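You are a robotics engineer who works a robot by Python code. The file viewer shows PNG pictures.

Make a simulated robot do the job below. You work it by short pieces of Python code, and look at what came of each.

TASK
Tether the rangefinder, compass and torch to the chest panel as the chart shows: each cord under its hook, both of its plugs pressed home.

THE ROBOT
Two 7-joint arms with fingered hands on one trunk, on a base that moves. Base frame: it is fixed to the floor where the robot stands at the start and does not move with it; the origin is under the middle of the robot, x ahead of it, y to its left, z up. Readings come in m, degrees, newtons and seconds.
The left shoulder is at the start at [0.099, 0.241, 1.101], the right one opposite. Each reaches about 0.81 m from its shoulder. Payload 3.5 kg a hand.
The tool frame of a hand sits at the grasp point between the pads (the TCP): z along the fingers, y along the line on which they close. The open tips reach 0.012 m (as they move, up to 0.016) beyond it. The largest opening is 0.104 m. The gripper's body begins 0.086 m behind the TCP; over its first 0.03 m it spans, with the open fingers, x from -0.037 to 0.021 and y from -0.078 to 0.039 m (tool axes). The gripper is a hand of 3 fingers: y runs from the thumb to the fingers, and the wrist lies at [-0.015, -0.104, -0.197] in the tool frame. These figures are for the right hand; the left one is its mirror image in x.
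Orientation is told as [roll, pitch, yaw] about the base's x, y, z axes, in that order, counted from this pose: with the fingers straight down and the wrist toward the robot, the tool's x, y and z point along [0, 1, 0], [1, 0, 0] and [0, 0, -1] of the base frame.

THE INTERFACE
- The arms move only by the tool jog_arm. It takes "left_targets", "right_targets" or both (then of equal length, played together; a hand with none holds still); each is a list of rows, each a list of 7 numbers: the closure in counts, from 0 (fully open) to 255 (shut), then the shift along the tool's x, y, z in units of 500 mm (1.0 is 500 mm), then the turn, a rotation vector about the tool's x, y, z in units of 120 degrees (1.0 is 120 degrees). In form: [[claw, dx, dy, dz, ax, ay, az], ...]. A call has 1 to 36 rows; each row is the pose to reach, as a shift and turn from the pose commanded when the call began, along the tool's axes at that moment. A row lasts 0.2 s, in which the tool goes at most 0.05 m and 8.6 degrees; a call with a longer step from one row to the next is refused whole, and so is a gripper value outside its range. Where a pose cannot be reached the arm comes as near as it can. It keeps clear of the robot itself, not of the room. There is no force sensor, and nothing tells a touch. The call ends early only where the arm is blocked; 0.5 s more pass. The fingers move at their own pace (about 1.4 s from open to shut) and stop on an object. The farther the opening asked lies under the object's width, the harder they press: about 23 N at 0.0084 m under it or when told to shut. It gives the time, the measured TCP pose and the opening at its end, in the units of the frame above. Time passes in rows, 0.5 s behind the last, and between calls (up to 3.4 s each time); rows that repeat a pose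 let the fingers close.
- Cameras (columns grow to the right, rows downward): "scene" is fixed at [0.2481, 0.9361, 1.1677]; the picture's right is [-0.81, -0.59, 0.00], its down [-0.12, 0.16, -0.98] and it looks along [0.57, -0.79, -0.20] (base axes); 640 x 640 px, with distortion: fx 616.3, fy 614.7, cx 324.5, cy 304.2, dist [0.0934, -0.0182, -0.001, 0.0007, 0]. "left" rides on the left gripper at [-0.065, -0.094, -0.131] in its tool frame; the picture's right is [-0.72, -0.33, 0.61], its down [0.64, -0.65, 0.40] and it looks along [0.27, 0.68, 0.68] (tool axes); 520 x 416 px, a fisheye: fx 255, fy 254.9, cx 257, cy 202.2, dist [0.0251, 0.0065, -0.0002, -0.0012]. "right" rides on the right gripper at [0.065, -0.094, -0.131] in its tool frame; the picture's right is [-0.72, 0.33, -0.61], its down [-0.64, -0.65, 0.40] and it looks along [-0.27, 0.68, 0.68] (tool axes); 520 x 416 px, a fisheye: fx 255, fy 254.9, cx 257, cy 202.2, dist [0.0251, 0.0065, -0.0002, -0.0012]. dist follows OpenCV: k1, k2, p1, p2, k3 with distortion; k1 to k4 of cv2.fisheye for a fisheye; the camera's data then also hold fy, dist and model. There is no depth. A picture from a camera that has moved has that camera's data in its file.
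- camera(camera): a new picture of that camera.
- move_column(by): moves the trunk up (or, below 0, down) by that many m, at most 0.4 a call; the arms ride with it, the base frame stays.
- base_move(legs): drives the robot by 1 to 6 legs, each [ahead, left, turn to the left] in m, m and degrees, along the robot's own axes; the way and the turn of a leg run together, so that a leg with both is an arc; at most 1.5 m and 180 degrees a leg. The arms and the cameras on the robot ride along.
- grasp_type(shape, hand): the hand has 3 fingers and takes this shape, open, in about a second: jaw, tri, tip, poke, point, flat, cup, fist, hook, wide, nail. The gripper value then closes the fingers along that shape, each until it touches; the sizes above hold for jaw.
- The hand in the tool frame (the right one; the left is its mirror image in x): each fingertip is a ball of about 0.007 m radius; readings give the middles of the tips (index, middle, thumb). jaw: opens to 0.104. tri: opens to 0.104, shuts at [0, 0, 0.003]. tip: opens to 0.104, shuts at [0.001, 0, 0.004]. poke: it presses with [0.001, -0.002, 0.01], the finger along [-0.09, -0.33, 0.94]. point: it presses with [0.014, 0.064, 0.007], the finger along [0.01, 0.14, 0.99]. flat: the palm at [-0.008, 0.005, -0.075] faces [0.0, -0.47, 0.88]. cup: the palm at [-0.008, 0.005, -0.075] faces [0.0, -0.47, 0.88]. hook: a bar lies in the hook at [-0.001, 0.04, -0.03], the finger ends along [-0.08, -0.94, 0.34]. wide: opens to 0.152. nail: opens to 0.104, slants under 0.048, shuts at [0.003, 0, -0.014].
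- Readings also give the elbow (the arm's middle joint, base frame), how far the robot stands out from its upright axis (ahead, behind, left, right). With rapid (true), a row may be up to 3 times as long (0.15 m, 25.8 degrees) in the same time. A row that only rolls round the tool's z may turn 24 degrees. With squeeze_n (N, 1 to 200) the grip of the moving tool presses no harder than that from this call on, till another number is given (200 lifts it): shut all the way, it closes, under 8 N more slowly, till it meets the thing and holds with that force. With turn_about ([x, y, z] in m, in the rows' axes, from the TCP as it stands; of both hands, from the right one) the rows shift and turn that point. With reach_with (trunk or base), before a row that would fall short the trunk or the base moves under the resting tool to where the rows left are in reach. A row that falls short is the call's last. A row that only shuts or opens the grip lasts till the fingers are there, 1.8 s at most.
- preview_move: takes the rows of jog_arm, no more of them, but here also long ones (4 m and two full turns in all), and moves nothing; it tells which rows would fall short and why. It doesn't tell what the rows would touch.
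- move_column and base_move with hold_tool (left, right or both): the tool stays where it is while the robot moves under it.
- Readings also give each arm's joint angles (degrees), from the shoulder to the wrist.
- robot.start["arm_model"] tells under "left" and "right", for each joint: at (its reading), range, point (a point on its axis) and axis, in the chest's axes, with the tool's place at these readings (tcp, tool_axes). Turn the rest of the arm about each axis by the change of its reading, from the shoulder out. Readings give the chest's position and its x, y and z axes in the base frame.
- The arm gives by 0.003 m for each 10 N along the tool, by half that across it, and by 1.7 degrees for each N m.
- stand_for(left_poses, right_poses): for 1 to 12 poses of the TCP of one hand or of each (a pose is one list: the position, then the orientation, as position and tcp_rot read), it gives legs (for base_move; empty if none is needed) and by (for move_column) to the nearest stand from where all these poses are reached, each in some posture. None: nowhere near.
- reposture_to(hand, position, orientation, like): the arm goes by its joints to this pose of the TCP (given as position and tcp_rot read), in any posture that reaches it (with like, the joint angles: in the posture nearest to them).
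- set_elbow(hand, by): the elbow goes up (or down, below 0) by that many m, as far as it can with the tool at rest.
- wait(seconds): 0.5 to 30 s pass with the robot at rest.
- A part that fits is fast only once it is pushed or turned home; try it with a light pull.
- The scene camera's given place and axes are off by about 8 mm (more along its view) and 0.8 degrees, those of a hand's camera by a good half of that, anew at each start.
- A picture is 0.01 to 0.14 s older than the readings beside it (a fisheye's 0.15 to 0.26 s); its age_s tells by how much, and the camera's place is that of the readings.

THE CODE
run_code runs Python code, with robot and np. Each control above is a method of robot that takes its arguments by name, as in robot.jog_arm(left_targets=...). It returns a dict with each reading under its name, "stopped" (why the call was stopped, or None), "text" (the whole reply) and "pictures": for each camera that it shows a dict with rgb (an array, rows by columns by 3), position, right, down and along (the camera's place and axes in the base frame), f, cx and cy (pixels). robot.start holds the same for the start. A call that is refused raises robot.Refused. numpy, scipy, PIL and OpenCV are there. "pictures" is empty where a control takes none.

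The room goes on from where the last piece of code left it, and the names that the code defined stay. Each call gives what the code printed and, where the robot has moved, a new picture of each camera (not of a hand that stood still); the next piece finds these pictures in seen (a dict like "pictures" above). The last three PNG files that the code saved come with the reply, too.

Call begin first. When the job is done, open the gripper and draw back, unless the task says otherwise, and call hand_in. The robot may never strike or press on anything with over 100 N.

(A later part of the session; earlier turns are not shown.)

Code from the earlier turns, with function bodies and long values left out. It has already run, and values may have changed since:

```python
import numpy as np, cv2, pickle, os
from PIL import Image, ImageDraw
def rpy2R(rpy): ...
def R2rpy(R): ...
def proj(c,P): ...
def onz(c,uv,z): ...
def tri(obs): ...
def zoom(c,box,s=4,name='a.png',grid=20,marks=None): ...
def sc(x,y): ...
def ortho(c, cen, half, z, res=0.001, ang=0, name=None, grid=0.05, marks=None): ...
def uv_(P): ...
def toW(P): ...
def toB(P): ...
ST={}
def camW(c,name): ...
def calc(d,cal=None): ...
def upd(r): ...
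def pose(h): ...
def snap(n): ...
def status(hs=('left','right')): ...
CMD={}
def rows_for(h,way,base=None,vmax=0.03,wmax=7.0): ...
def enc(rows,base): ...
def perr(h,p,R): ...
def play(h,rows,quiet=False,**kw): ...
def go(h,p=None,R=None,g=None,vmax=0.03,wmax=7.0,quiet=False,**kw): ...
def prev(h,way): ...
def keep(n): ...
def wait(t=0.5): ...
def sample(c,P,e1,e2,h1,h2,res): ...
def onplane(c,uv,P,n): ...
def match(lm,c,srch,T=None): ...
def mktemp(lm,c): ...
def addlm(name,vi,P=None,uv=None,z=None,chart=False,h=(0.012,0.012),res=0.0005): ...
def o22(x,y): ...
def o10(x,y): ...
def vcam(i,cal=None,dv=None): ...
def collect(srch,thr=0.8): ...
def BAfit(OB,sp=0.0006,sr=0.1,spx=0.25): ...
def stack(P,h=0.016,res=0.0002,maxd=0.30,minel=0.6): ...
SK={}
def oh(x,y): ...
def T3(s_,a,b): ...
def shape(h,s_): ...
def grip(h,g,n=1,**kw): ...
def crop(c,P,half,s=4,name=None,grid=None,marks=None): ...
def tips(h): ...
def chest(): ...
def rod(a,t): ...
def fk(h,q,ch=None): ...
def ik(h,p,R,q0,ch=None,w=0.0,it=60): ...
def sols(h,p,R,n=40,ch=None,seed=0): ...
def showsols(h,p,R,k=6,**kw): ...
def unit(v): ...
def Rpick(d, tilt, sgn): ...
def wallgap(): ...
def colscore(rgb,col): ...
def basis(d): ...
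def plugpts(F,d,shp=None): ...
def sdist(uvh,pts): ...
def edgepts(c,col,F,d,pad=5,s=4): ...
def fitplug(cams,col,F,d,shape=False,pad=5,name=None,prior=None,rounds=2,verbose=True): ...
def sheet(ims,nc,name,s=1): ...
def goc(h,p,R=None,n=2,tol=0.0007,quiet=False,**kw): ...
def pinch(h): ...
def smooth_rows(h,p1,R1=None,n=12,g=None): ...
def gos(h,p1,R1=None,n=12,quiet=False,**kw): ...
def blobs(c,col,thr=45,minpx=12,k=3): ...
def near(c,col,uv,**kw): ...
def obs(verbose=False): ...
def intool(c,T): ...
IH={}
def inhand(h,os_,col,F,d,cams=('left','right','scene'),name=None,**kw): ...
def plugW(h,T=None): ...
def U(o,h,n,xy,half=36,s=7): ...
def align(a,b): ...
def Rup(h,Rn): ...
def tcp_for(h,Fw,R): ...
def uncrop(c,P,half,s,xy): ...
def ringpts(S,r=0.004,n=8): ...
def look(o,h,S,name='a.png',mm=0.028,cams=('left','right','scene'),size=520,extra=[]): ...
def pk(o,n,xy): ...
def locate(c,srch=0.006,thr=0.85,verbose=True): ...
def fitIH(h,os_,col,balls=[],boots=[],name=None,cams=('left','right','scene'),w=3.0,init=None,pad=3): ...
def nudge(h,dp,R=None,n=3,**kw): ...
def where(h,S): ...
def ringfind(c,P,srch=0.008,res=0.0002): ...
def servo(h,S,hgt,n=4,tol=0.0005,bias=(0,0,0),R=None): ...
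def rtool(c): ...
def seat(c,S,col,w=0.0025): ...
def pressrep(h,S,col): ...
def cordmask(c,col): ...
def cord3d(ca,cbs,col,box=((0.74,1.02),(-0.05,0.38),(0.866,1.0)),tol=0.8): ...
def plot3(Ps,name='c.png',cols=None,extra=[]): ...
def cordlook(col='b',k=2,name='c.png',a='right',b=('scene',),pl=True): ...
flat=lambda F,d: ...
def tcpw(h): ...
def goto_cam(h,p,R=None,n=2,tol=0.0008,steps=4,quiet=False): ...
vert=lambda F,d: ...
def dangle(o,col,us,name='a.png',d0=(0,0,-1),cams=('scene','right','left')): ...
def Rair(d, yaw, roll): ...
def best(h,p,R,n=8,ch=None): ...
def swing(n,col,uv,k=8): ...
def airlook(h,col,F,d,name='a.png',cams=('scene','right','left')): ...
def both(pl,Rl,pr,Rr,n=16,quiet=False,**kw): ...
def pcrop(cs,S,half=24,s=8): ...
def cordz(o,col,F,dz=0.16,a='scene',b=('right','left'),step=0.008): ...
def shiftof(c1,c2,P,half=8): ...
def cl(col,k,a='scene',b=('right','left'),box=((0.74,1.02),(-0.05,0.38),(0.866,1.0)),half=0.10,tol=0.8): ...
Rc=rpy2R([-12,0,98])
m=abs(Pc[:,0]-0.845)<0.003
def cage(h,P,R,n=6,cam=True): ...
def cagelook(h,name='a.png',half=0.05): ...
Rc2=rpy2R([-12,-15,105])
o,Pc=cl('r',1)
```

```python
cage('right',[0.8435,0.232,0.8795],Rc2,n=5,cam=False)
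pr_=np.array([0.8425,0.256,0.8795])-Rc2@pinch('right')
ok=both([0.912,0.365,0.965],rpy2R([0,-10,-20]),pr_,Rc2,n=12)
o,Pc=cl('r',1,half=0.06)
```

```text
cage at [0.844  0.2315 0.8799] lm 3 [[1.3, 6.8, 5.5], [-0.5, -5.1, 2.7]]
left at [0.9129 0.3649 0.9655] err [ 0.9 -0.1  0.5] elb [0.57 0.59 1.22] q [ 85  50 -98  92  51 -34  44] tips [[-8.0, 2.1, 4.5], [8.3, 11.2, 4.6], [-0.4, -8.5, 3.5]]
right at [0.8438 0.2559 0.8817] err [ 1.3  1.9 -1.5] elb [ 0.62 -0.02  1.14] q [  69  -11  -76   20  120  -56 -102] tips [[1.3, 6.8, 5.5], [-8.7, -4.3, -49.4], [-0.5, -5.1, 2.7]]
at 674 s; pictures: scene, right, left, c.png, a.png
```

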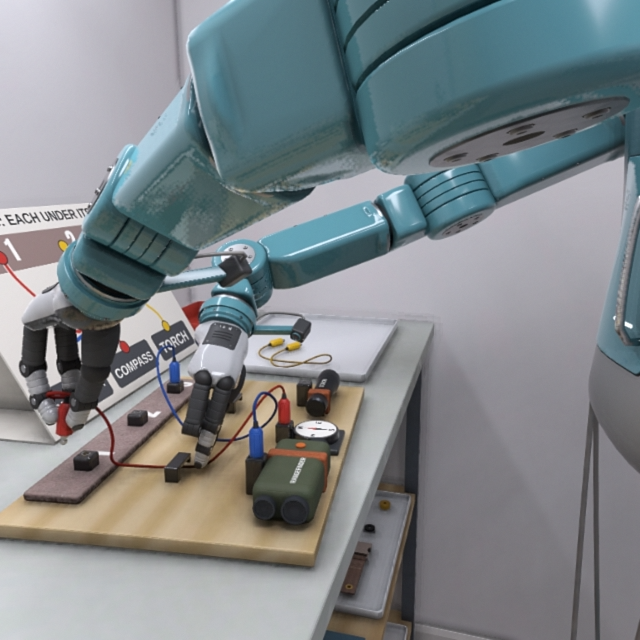

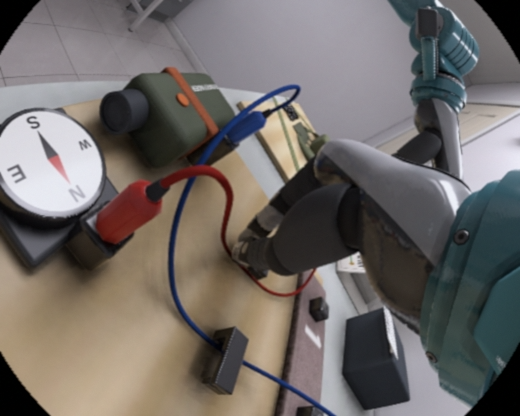

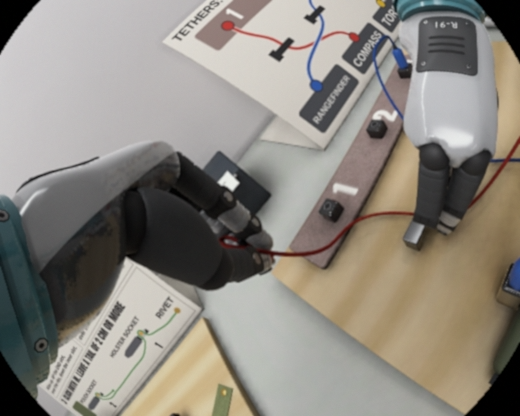

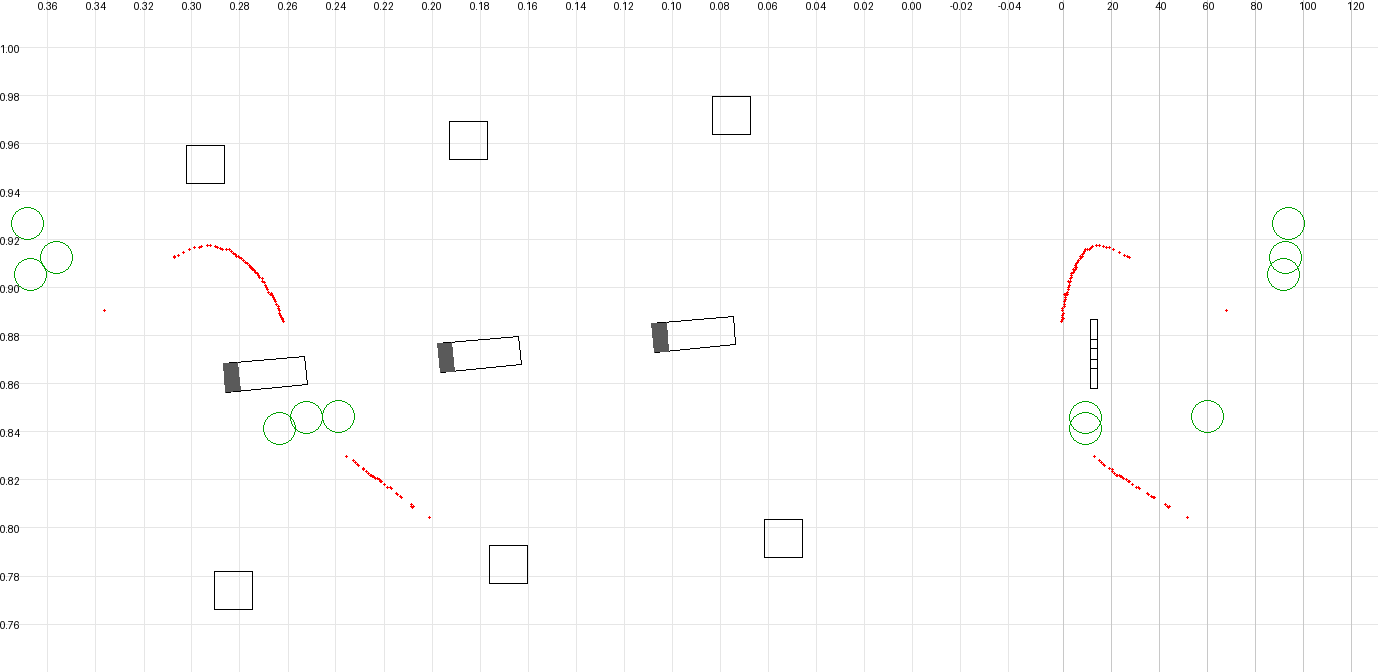

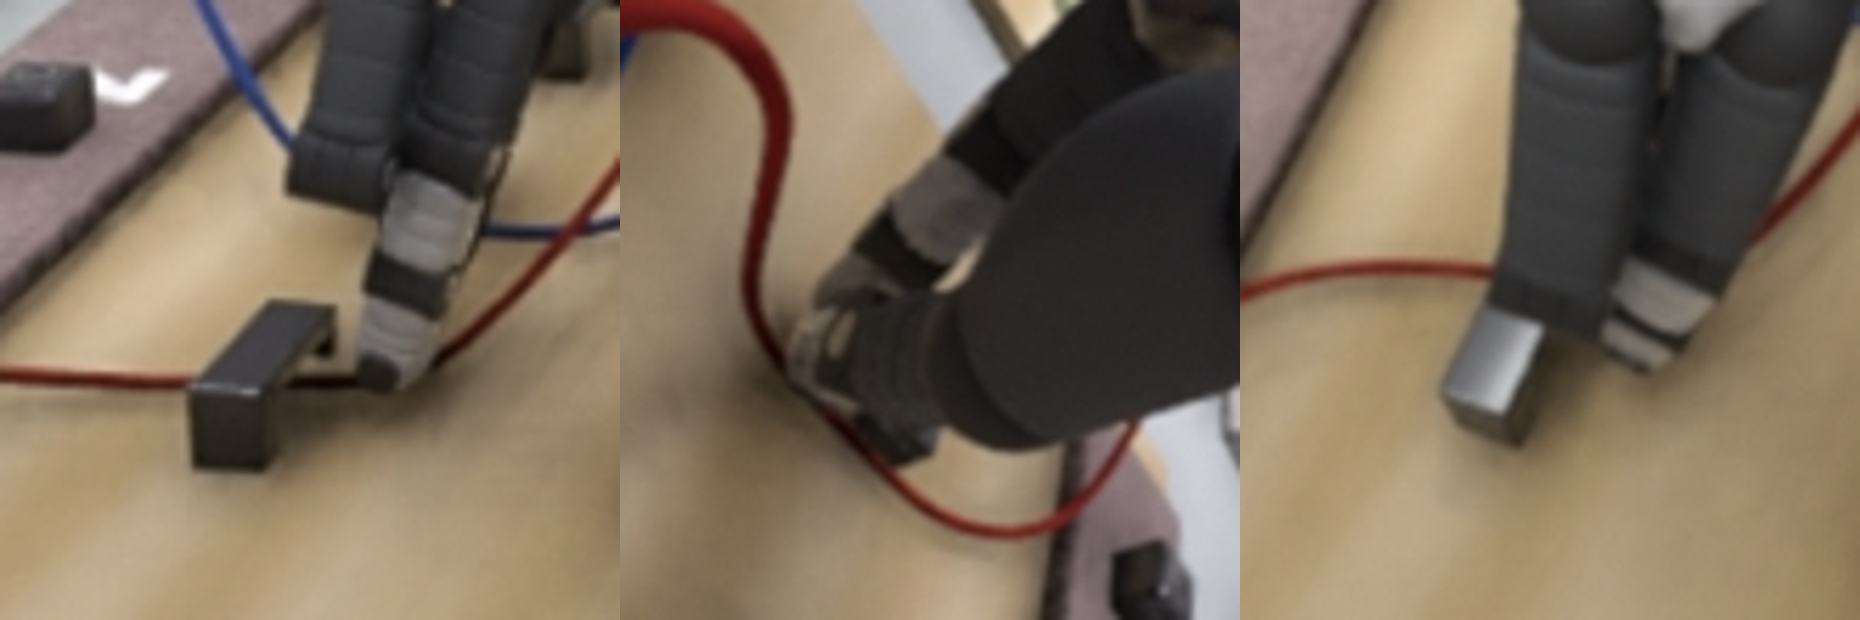

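```python
Rc3=rpy2R([-18,-15,105])
pr_=np.array([0.8415,0.268,0.8805])-Rc3@pinch('right')
ok=both([0.90,0.405,0.955],rpy2R([0,-10,-10]),pr_,Rc3,n=12)
o,Pc=cl('r',1,half=0.06); print(seat(o['scene'],SK['sC'],'r'))
```

```text
left at [0.899  0.4038 0.9577] err [-1.  -1.2  2.7] elb [0.56 0.6  1.21] q [ 81  55 -95  96  41 -40  56] tips [[-8.0, 2.1, 4.5], [8.3, 11.2, 4.6], [-0.4, -8.5, 3.5]]
right at [0.8429 0.2661 0.8835] err [ 1.8  0.1 -0.7] elb [ 0.63 -0.06  1.12] q [ 66  -4 -79  39 116 -45 -94] tips [[1.3, 6.8, 5.5], [-8.7, -4.3, -49.4], [-0.5, -5.1, 2.7]]
(np.float64(-2.4), np.float64(27.2))
at 677 s; pictures: scene, right, left, c.png, a.png
```

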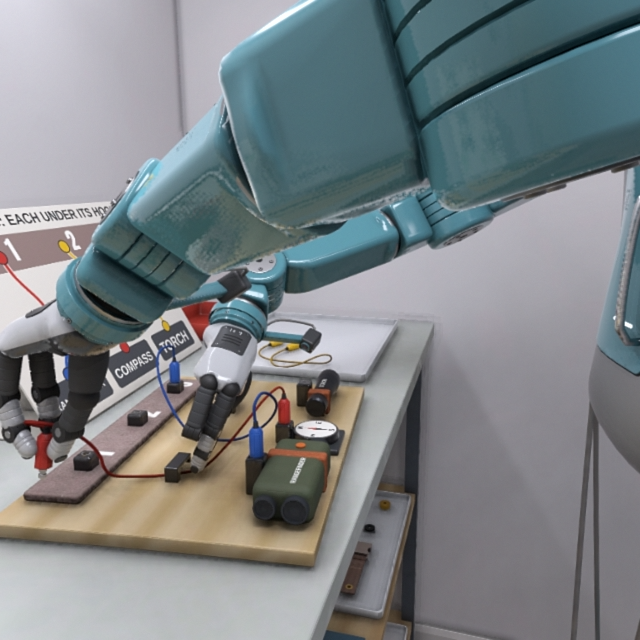

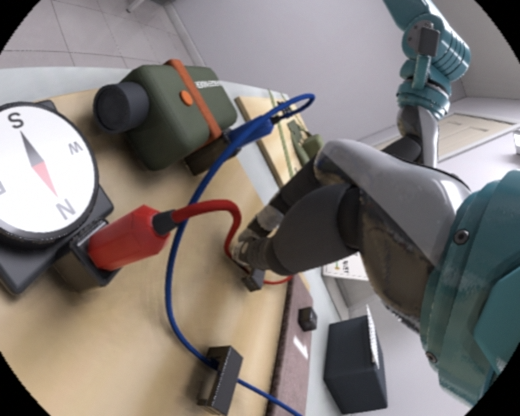

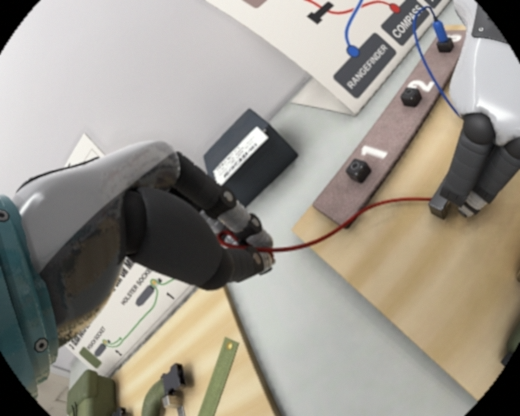

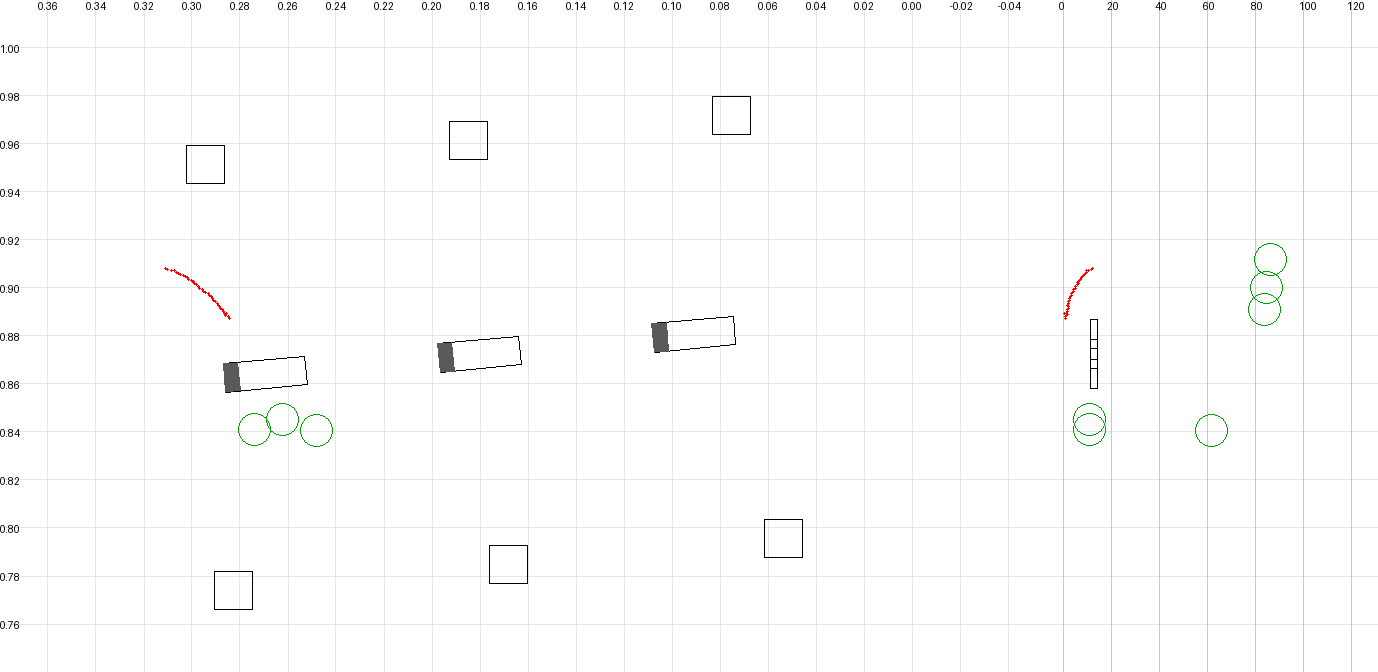

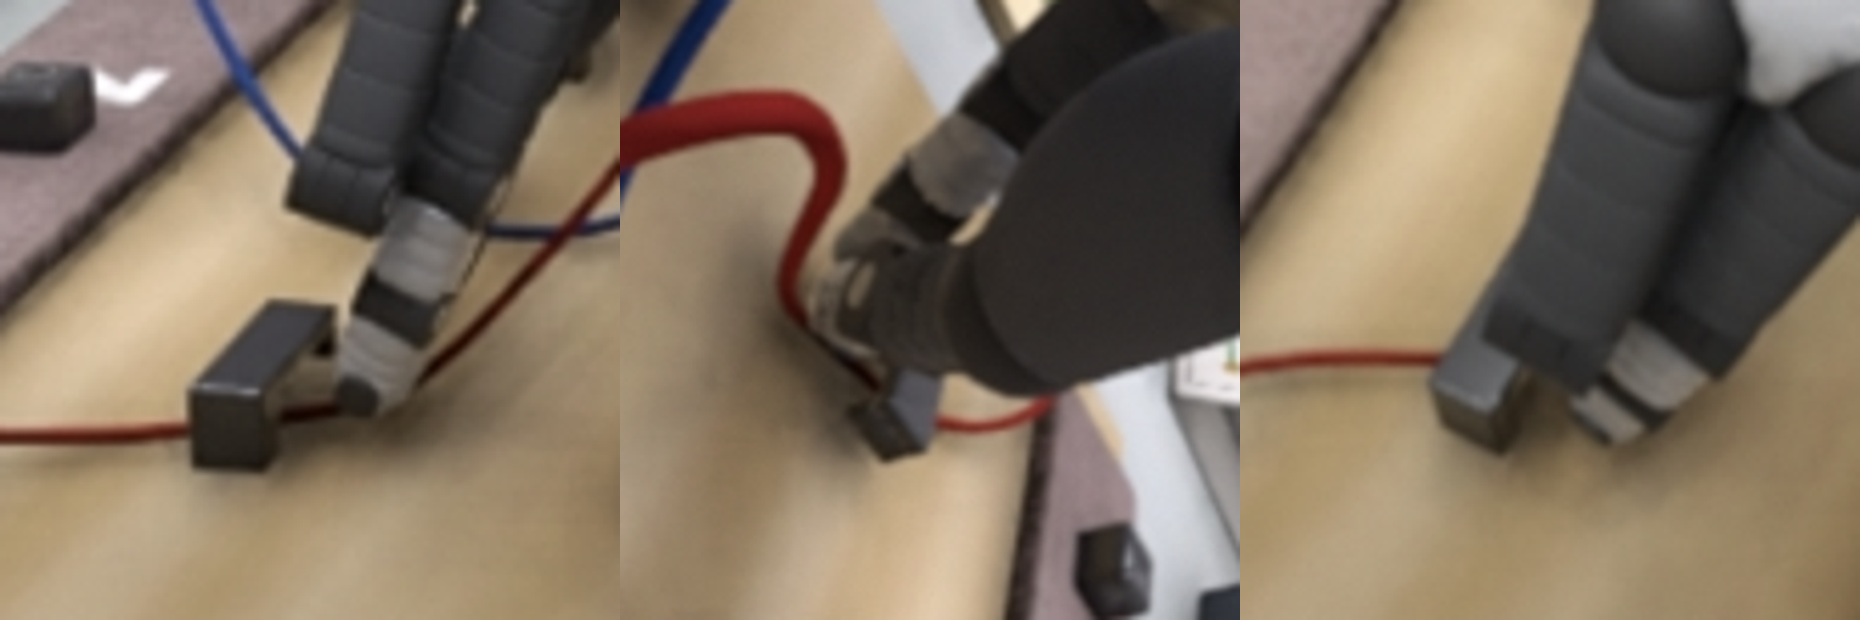

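```python
nudge('right',[-0.002,0,0.012],n=6); nudge('right',[0.0,-0.005,0.03],n=6)
gos('right',[0.84,0.23,0.99],rpy2R([-12,-10,100]),n=8)
gos('right',[0.82,0.12,1.03],rpy2R([10,0,55]),n=12)
o,Pc=cl('r',1,half=0.08)
```

```text
right at [0.8422 0.2312 0.9907] err mm [2.2 1.2 0.7] deg [ 0.  -0.1  0.1] gap 0.0001 elb [ 0.66 -0.12  1.19] q [ 81   8 -86  62 110 -47 -63]
right at [0.8215 0.1219 1.0303] err mm [1.5 1.9 0.3] deg [-0.2  0.1 -0.1] gap 0.0001 elb [ 0.64 -0.22  1.28] q [  99   27 -103   88  101  -41    5]
at 685 s; pictures: scene, right, c.png, a.png
```

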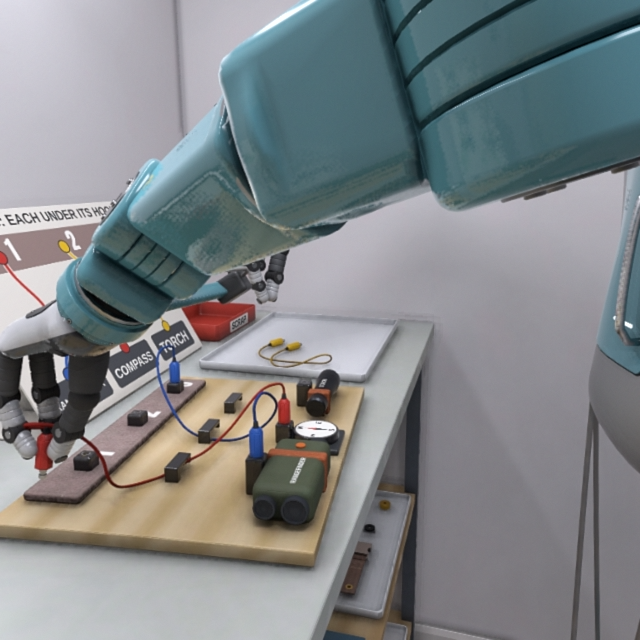

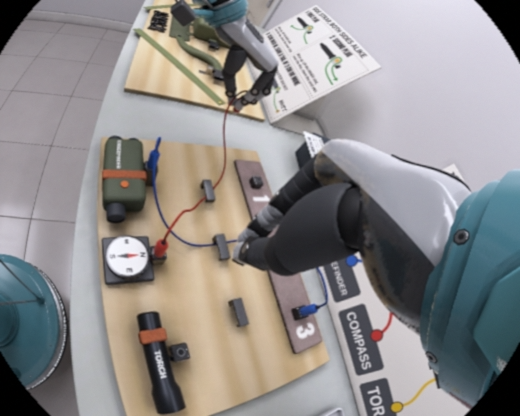

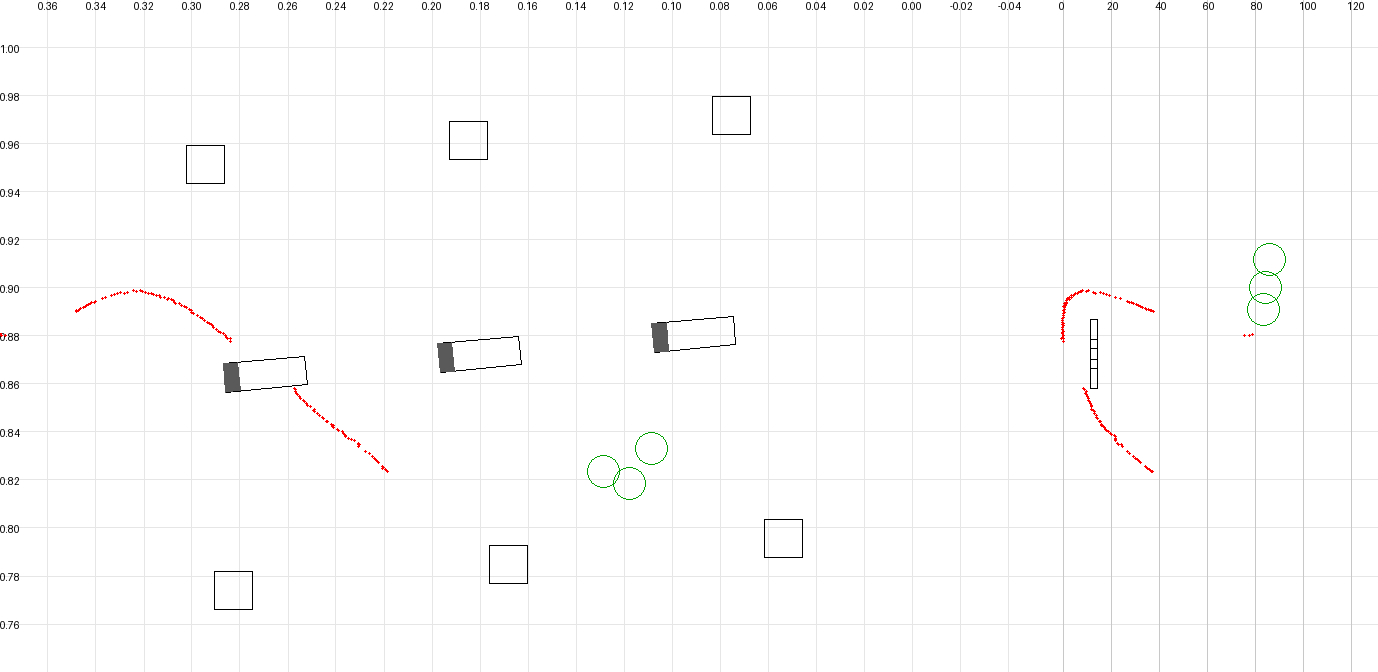

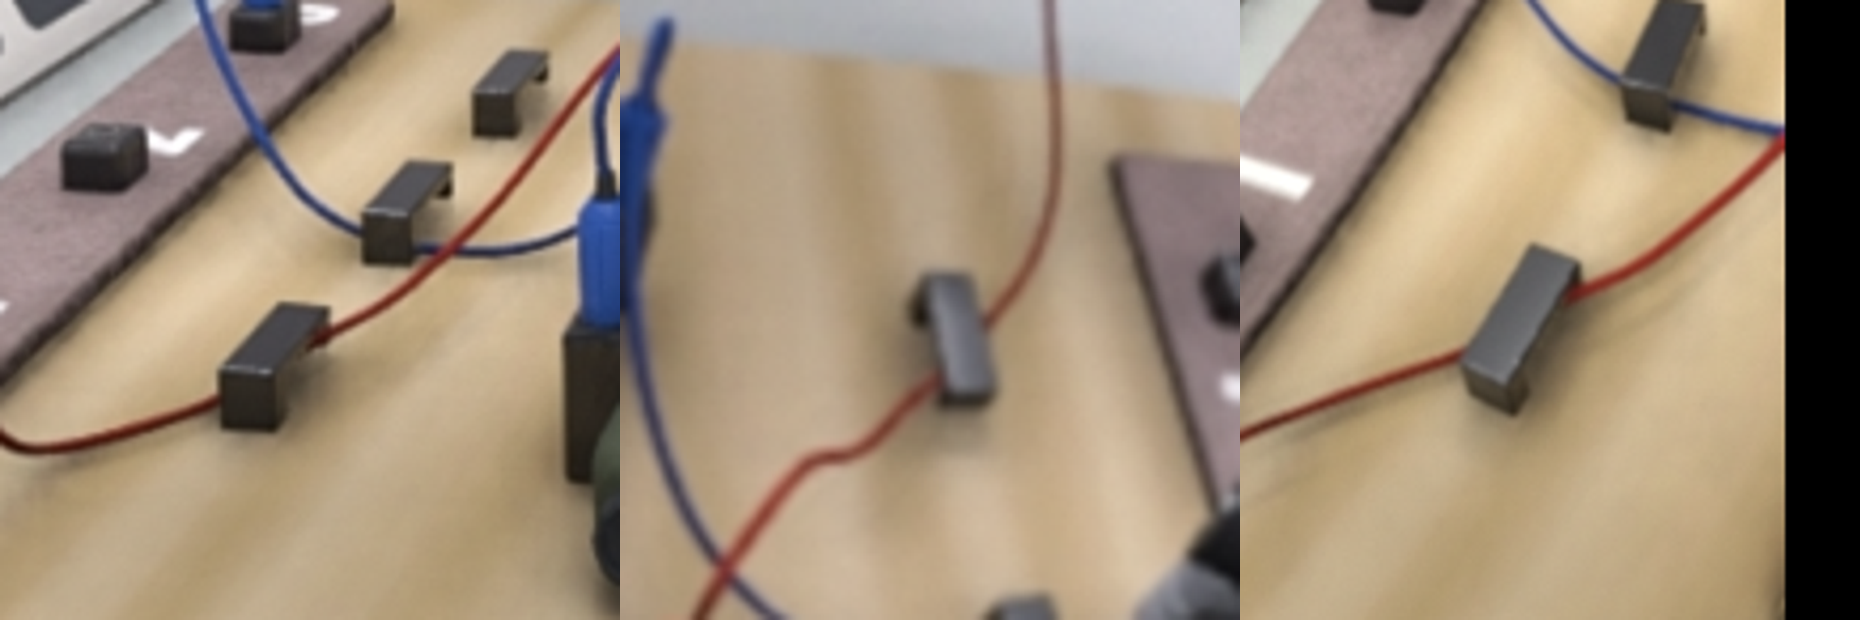

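```python
S=SK['s1']
IH['left']=(np.array([0.0,0.003,0.017]),unit([0.0,-0.15,0.98]))
gos('left',[0.935,0.375,0.98],rpy2R([0,-10,-10]),n=10)
gos('left',[0.952,0.335,0.98],rpy2R([0,-10,-10]),n=10)
o,Pc=cl('r',1,half=0.08); F,d=plugW('left',o['Tleft']); ia=look(o,'left',F-[0,0,0.02],'b.png'); oa=o
```

```text
left at [0.9336 0.3752 0.9796] err mm [-1.4  0.2 -0.4] deg [-0.1  0.   0.2] gap 0.0002 elb [0.58 0.58 1.22] q [ 85  47 -96  89  46 -42  54]
left at [0.9516 0.3346 0.9803] err mm [-0.4 -0.4  0.3] deg [-0.1  0.   0.1] gap 0.0002 elb [0.61 0.55 1.22] q [ 84  40 -94  84  45 -44  55]
at 689 s; pictures: scene, left, c.png, a.png, b.png
```

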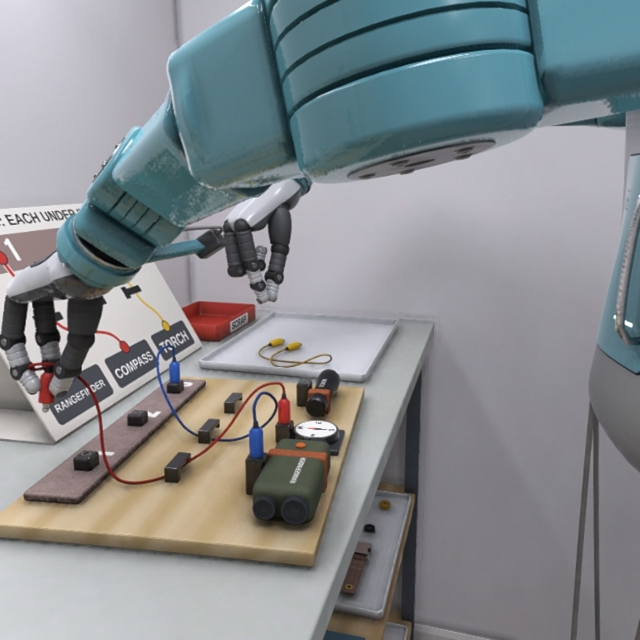

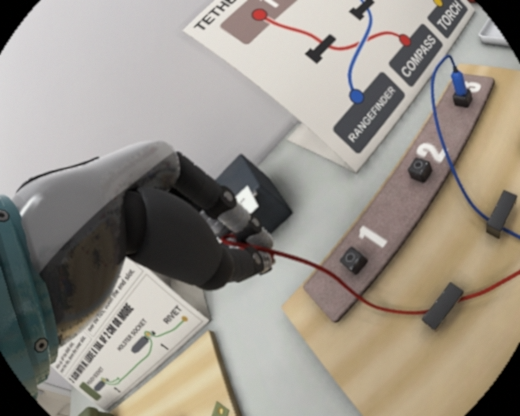

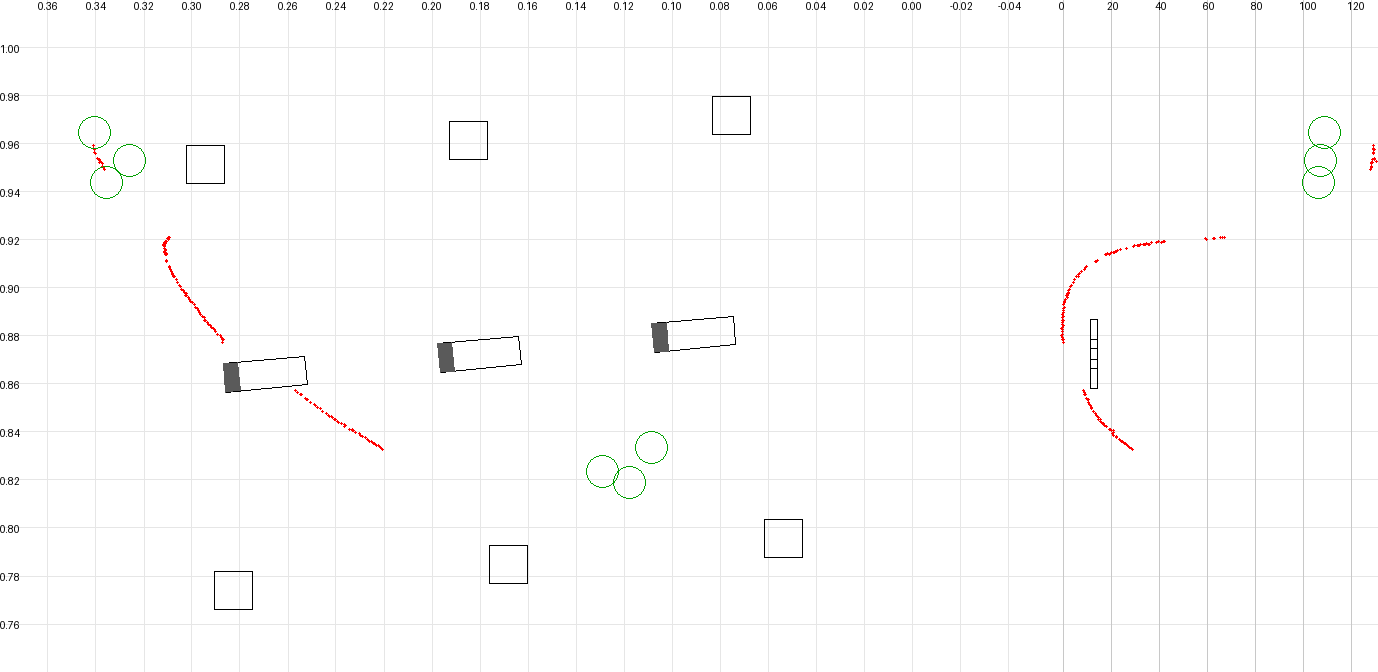

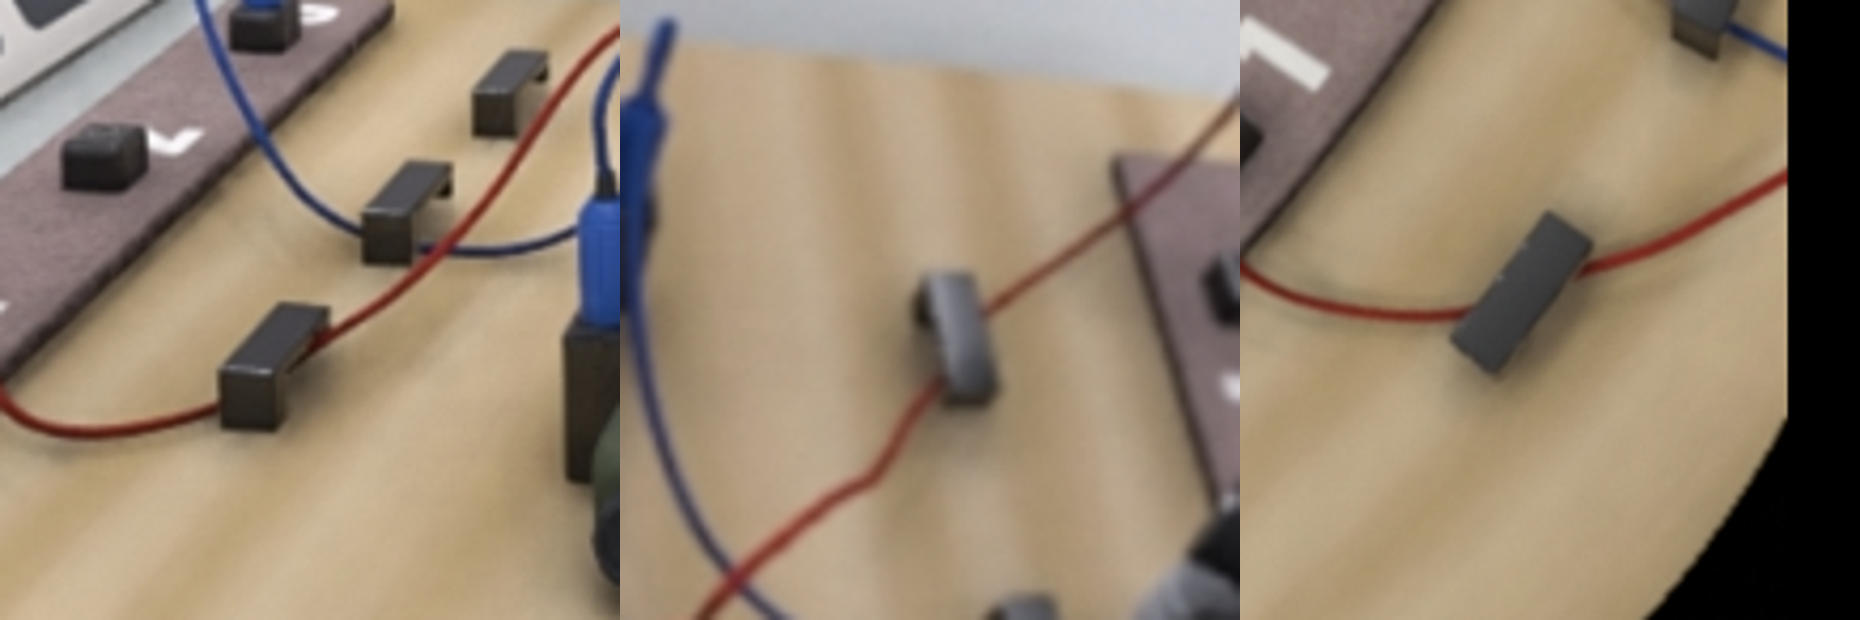

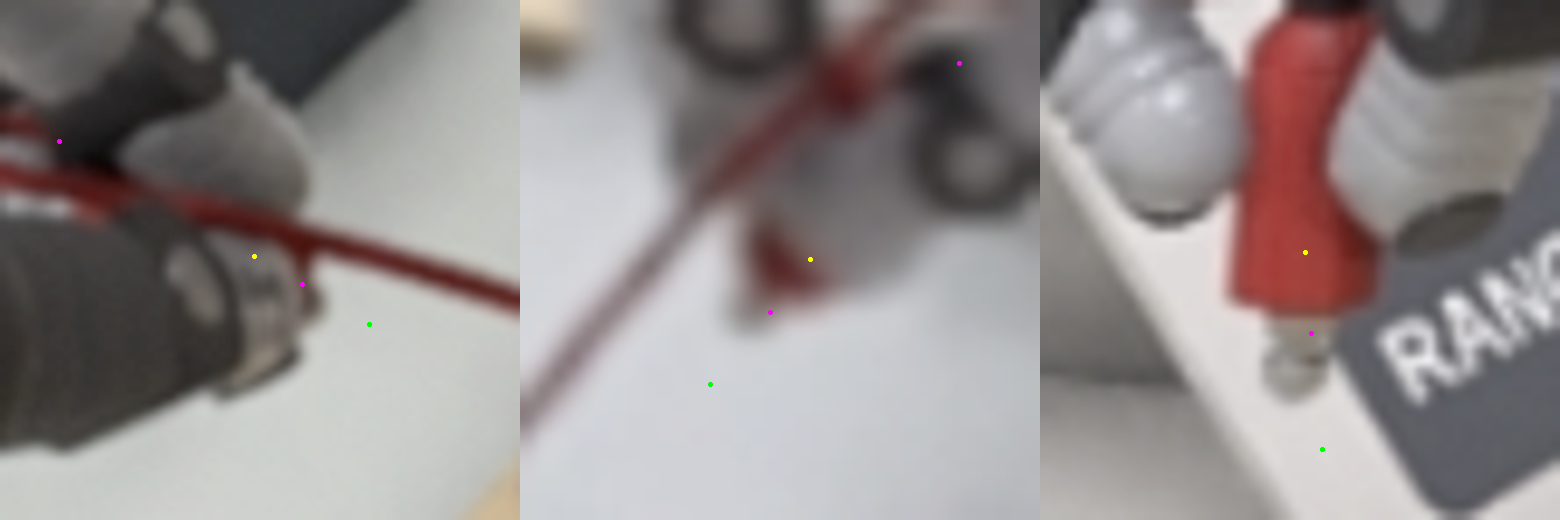

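```python
fitIH('left',[oa],'r',balls=[(oa,pk(oa,'scene',(1293,372))),(oa,pk(oa,'right',(748,310))),(oa,pk(oa,'left',(309,298)))],boots=[(oa,pk(oa,'scene',(1322,2)))],init=(np.array([0.0,0.004,0.020]),unit([0,-0.05,1])),cams=('scene','right'),name='b.png')
R=Rup('left',rpy2R([0,-10,-10])); print(R2rpy(R))
gos('right',[0.83,0.10,0.99],rpy2R([40,0,35]),n=12)
gos('left',tcp_for('left',S+[0,0.012,0.04],R),R,n=8)
gos('left',tcp_for('left',S+[0,0.0,0.028],R),R,n=6)
ob=obs(); look(ob,'left',S); print(ob['tipsleft']*1000)
```

```text
plug r F [0.0018 0.001  0.0193] d [-0.008  0.032  0.999] mid [0.0019 0.0006 0.0068] n 2 med [0.67 0.98] 
pick res [ 0.5 -0.8  0.5  0.4 -0.5  0.7  0.1  0.5  0. ]
[  0.4554   1.838  -10.0326]
right at [0.8314 0.1012 0.9906] err mm [1.4 1.2 0.6] deg [ 0.   0.1 -0. ] gap 0.0001 elb [ 0.62 -0.25  1.2 ] q [ 81  34 -93  79 121 -36   1]
left at [0.9507 0.3034 0.9497] err mm [ 0.  -1.  -0.5] deg [ 0. -0.  0.] gap 0.0002 elb [0.64 0.5  1.21] q [ 86  28 -97  70  62 -49  44]
left at [0.9515 0.2928 0.9391] err mm [0.8 0.4 0.9] deg [ 0. -0.  0.] gap 0.0002 elb [0.64 0.49 1.21] q [ 85  27 -97  69  60 -48  46]
[[-8.   2.1  4.5]
 [ 8.3 11.2  4.6]
 [-0.4 -8.5  3.5]]
at 696 s; pictures: scene, right, left, b.png, a.png
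```

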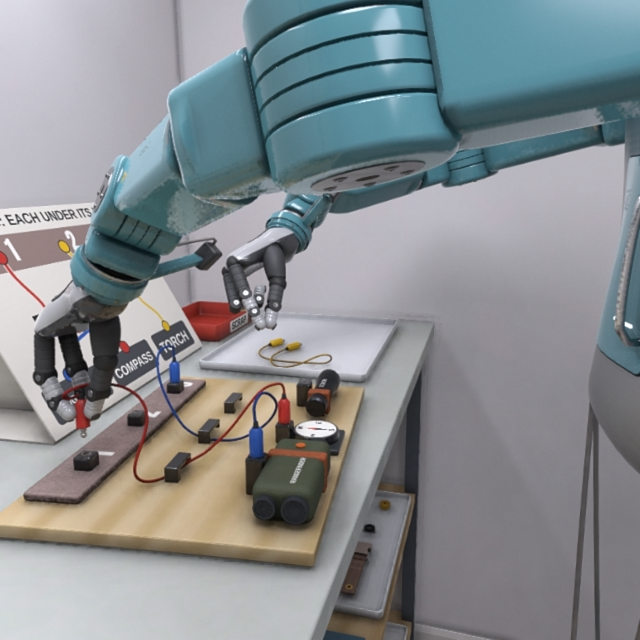

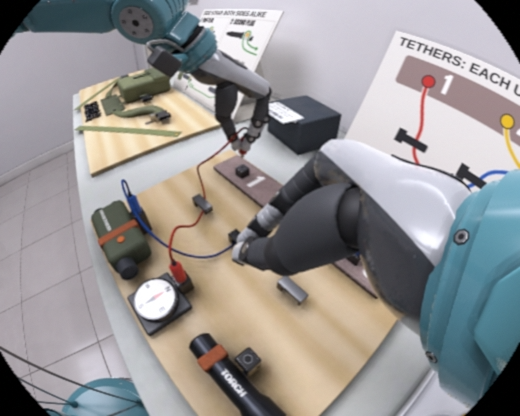

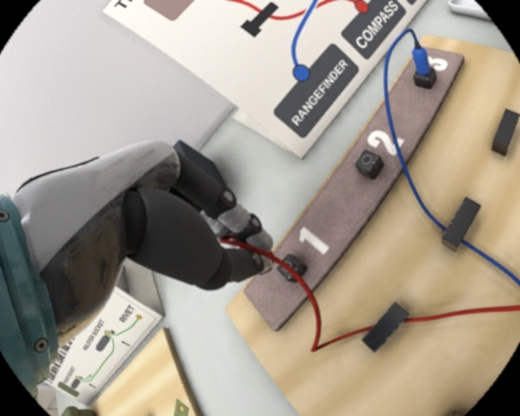

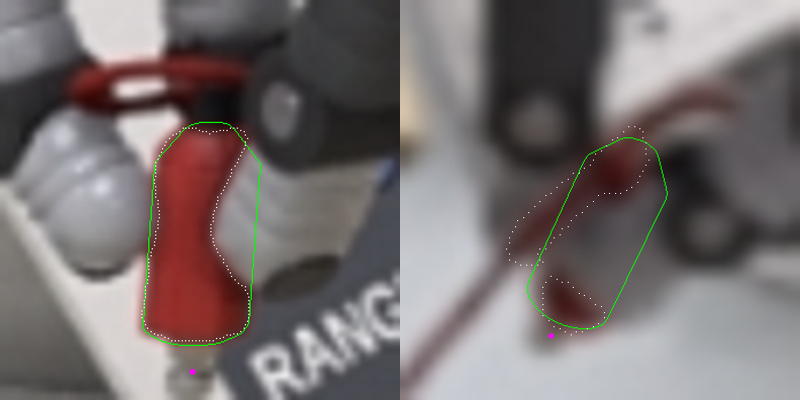

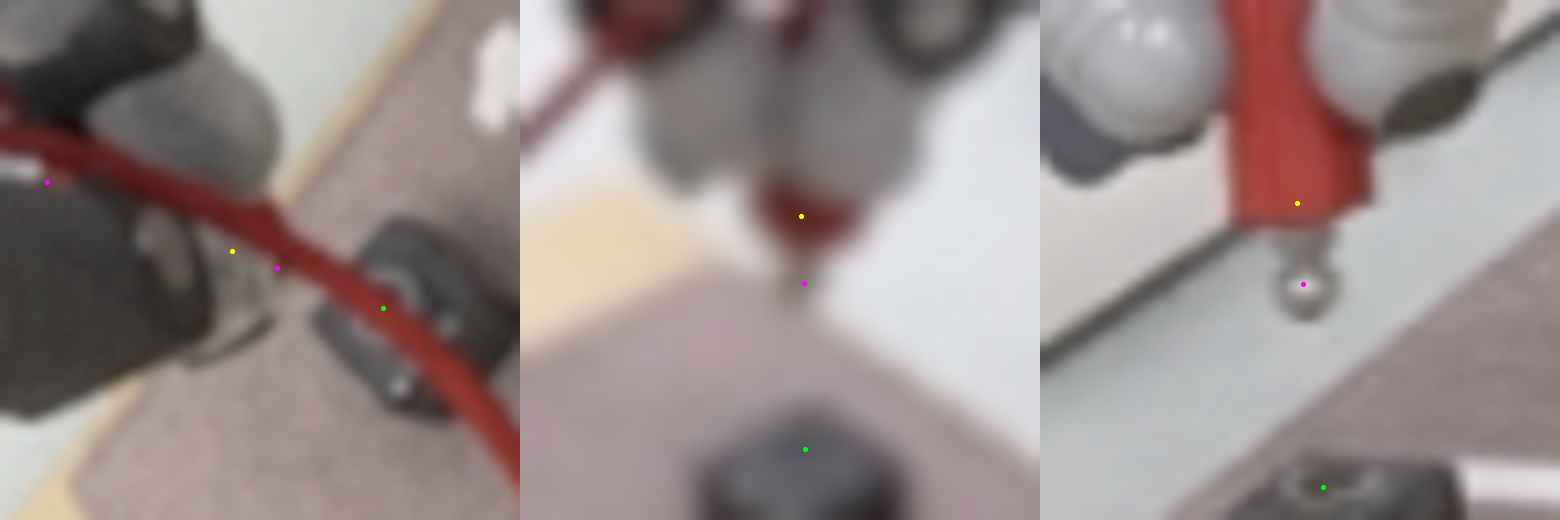

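```python
fitIH('left',[oa,ob],'r',balls=[(oa,pk(oa,'scene',(1293,372))),(oa,pk(oa,'right',(748,310))),(ob,pk(ob,'scene',(1306,288))),(ob,pk(ob,'right',(803,283)))],boots=[(oa,pk(oa,'scene',(1322,2)))],cams=('scene',),name=None)
R=Rup('left',rpy2R([0,0,-10])); print(R2rpy(R))
gos('left',tcp_for('left',S+[0,0.0,0.02],R),R,n=5)
servo('left',S,0.005)
o=obs(); look(o,'left',S); print(o['tipsleft']*1000)
```

```text
plug r F [0.0017 0.0011 0.0196] d [ 0.07  -0.04   0.997] mid [0.0009 0.0016 0.0072] n 2 med [0.39 0.77] 
pick res [ 0.4 -0.2  0.1  0.2 -0.3  0.1 -0.3  0.1  0.3 -0.1  0. ]
[-3.9986 -2.3009 -9.9197]
left at [0.949  0.2941 0.9327] err mm [-0.4 -0.1  2.2] deg [-0.1 -0.2  0. ] gap 0.0002 elb [0.63 0.5  1.2 ] q [ 82  31 -96  72  56 -42  49]
ball-S mm [-0.1 -1.1 12. ] F-S [-0.1 -1.1 20.2] d [-0.002  0.003 -1.   ] lm 7 read [-0.4 -0.2 22.2] gap 0.0002
ball-S mm [0.3 0.6 6.8] F-S [ 0.3  0.6 15. ] d [ 0.001 -0.001 -1.   ] lm 5 read [ 0.6  0.5 13.1] gap 0.0002
ball-S mm [0.3 0.2 5.4] F-S [ 0.2  0.2 13.6] d [ 0.002 -0.003 -1.   ] lm 5 read [-0.8  1.1 12. ] gap 0.0002
[[-8.   2.1  4.5]
 [ 8.3 11.2  4.6]
 [-0.4 -8.5  3.5]]
at 699 s; pictures: scene, left, a.png
```

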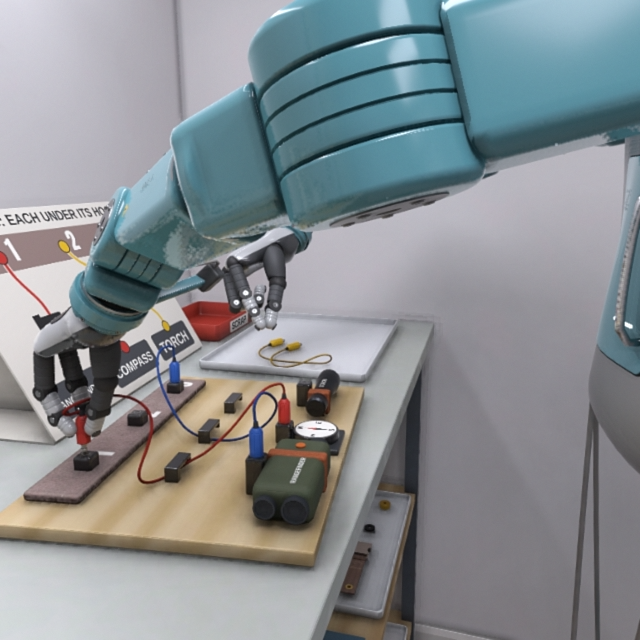

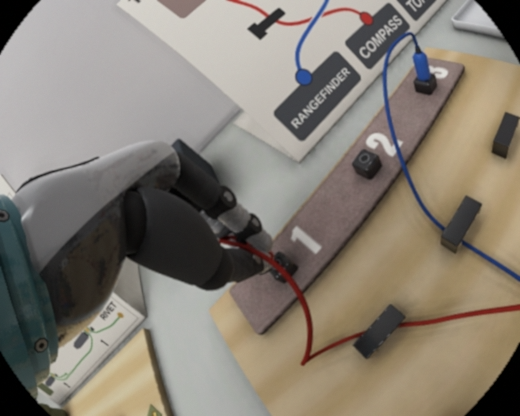

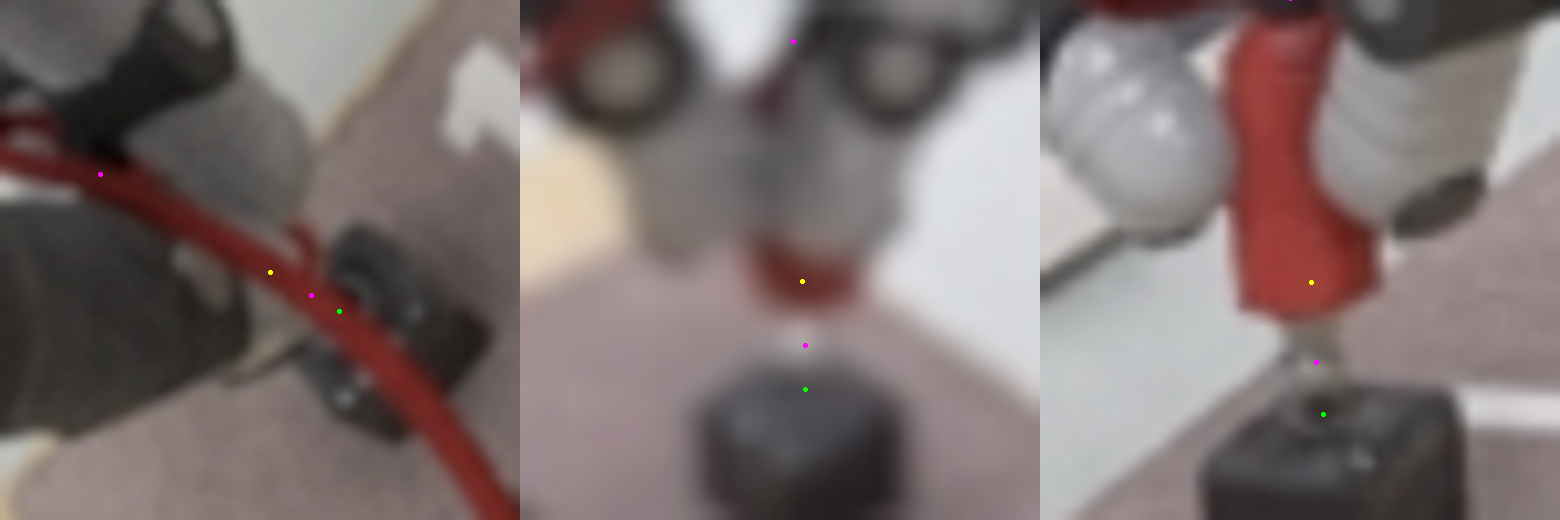

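```python
ims=[]
nudge('left',[-0.0004,-0.0002,-0.0025],n=2); ims.append(pcrop(pressrep('left',S,'r'),S))
for i in range(5):
    nudge('left',[0,0,-0.0025],n=2); ims.append(pcrop(pressrep('left',S,'r'),S))
    if ST['left_fingertips'][2][1]>-0.005: print('lost?'); break
o=obs(); look(o,'left',S,'b.png'); sheet(ims,3,'a.png')
```

```text
[-0.1 -0.1 10.7] cmd [-0.5  0.4  9. ] [[-8.0, 2.1, 4.5], [8.3, 11.2, 4.6], [-0.4, -8.5, 3.5]] [7.8, 38.6]
[-0.7 -0.3  8.7] cmd [-0.5  0.4  6.5] [[-8.0, 2.1, 4.5], [9.8, 10.9, 5.7], [-0.4, -8.5, 3.5]] [6.6, 36.8]
[-1.   0.2  7.6] cmd [-0.5  0.4  4. ] [[-7.7, 0.0, 4.0], [8.7, 11.0, 4.3], [0.1, -8.4, 3.4]] [4.2, 34.8]
[-0.4 -0.1  6.2] cmd [-0.5  0.4  1.5] [[-7.7, 0.0, 4.0], [8.7, 11.0, 4.3], [0.1, -8.4, 3.4]] [4.0, 35.0]
[-0.3 -0.1  5. ] cmd [-0.5  0.4 -1. ] [[-7.7, 0.0, 4.0], [8.7, 11.0, 4.3], [0.1, -8.4, 3.4]] [3.4, 34.6]
[-0.4 -0.1  4.6] cmd [-0.5  0.4 -3.5] [[-7.7, 0.0, 4.0], [8.7, 11.0, 4.3], [0.1, -8.4, 3.4]] [2.8, 33.8]
at 703 s; pictures: scene, left, b.png, a.png
```

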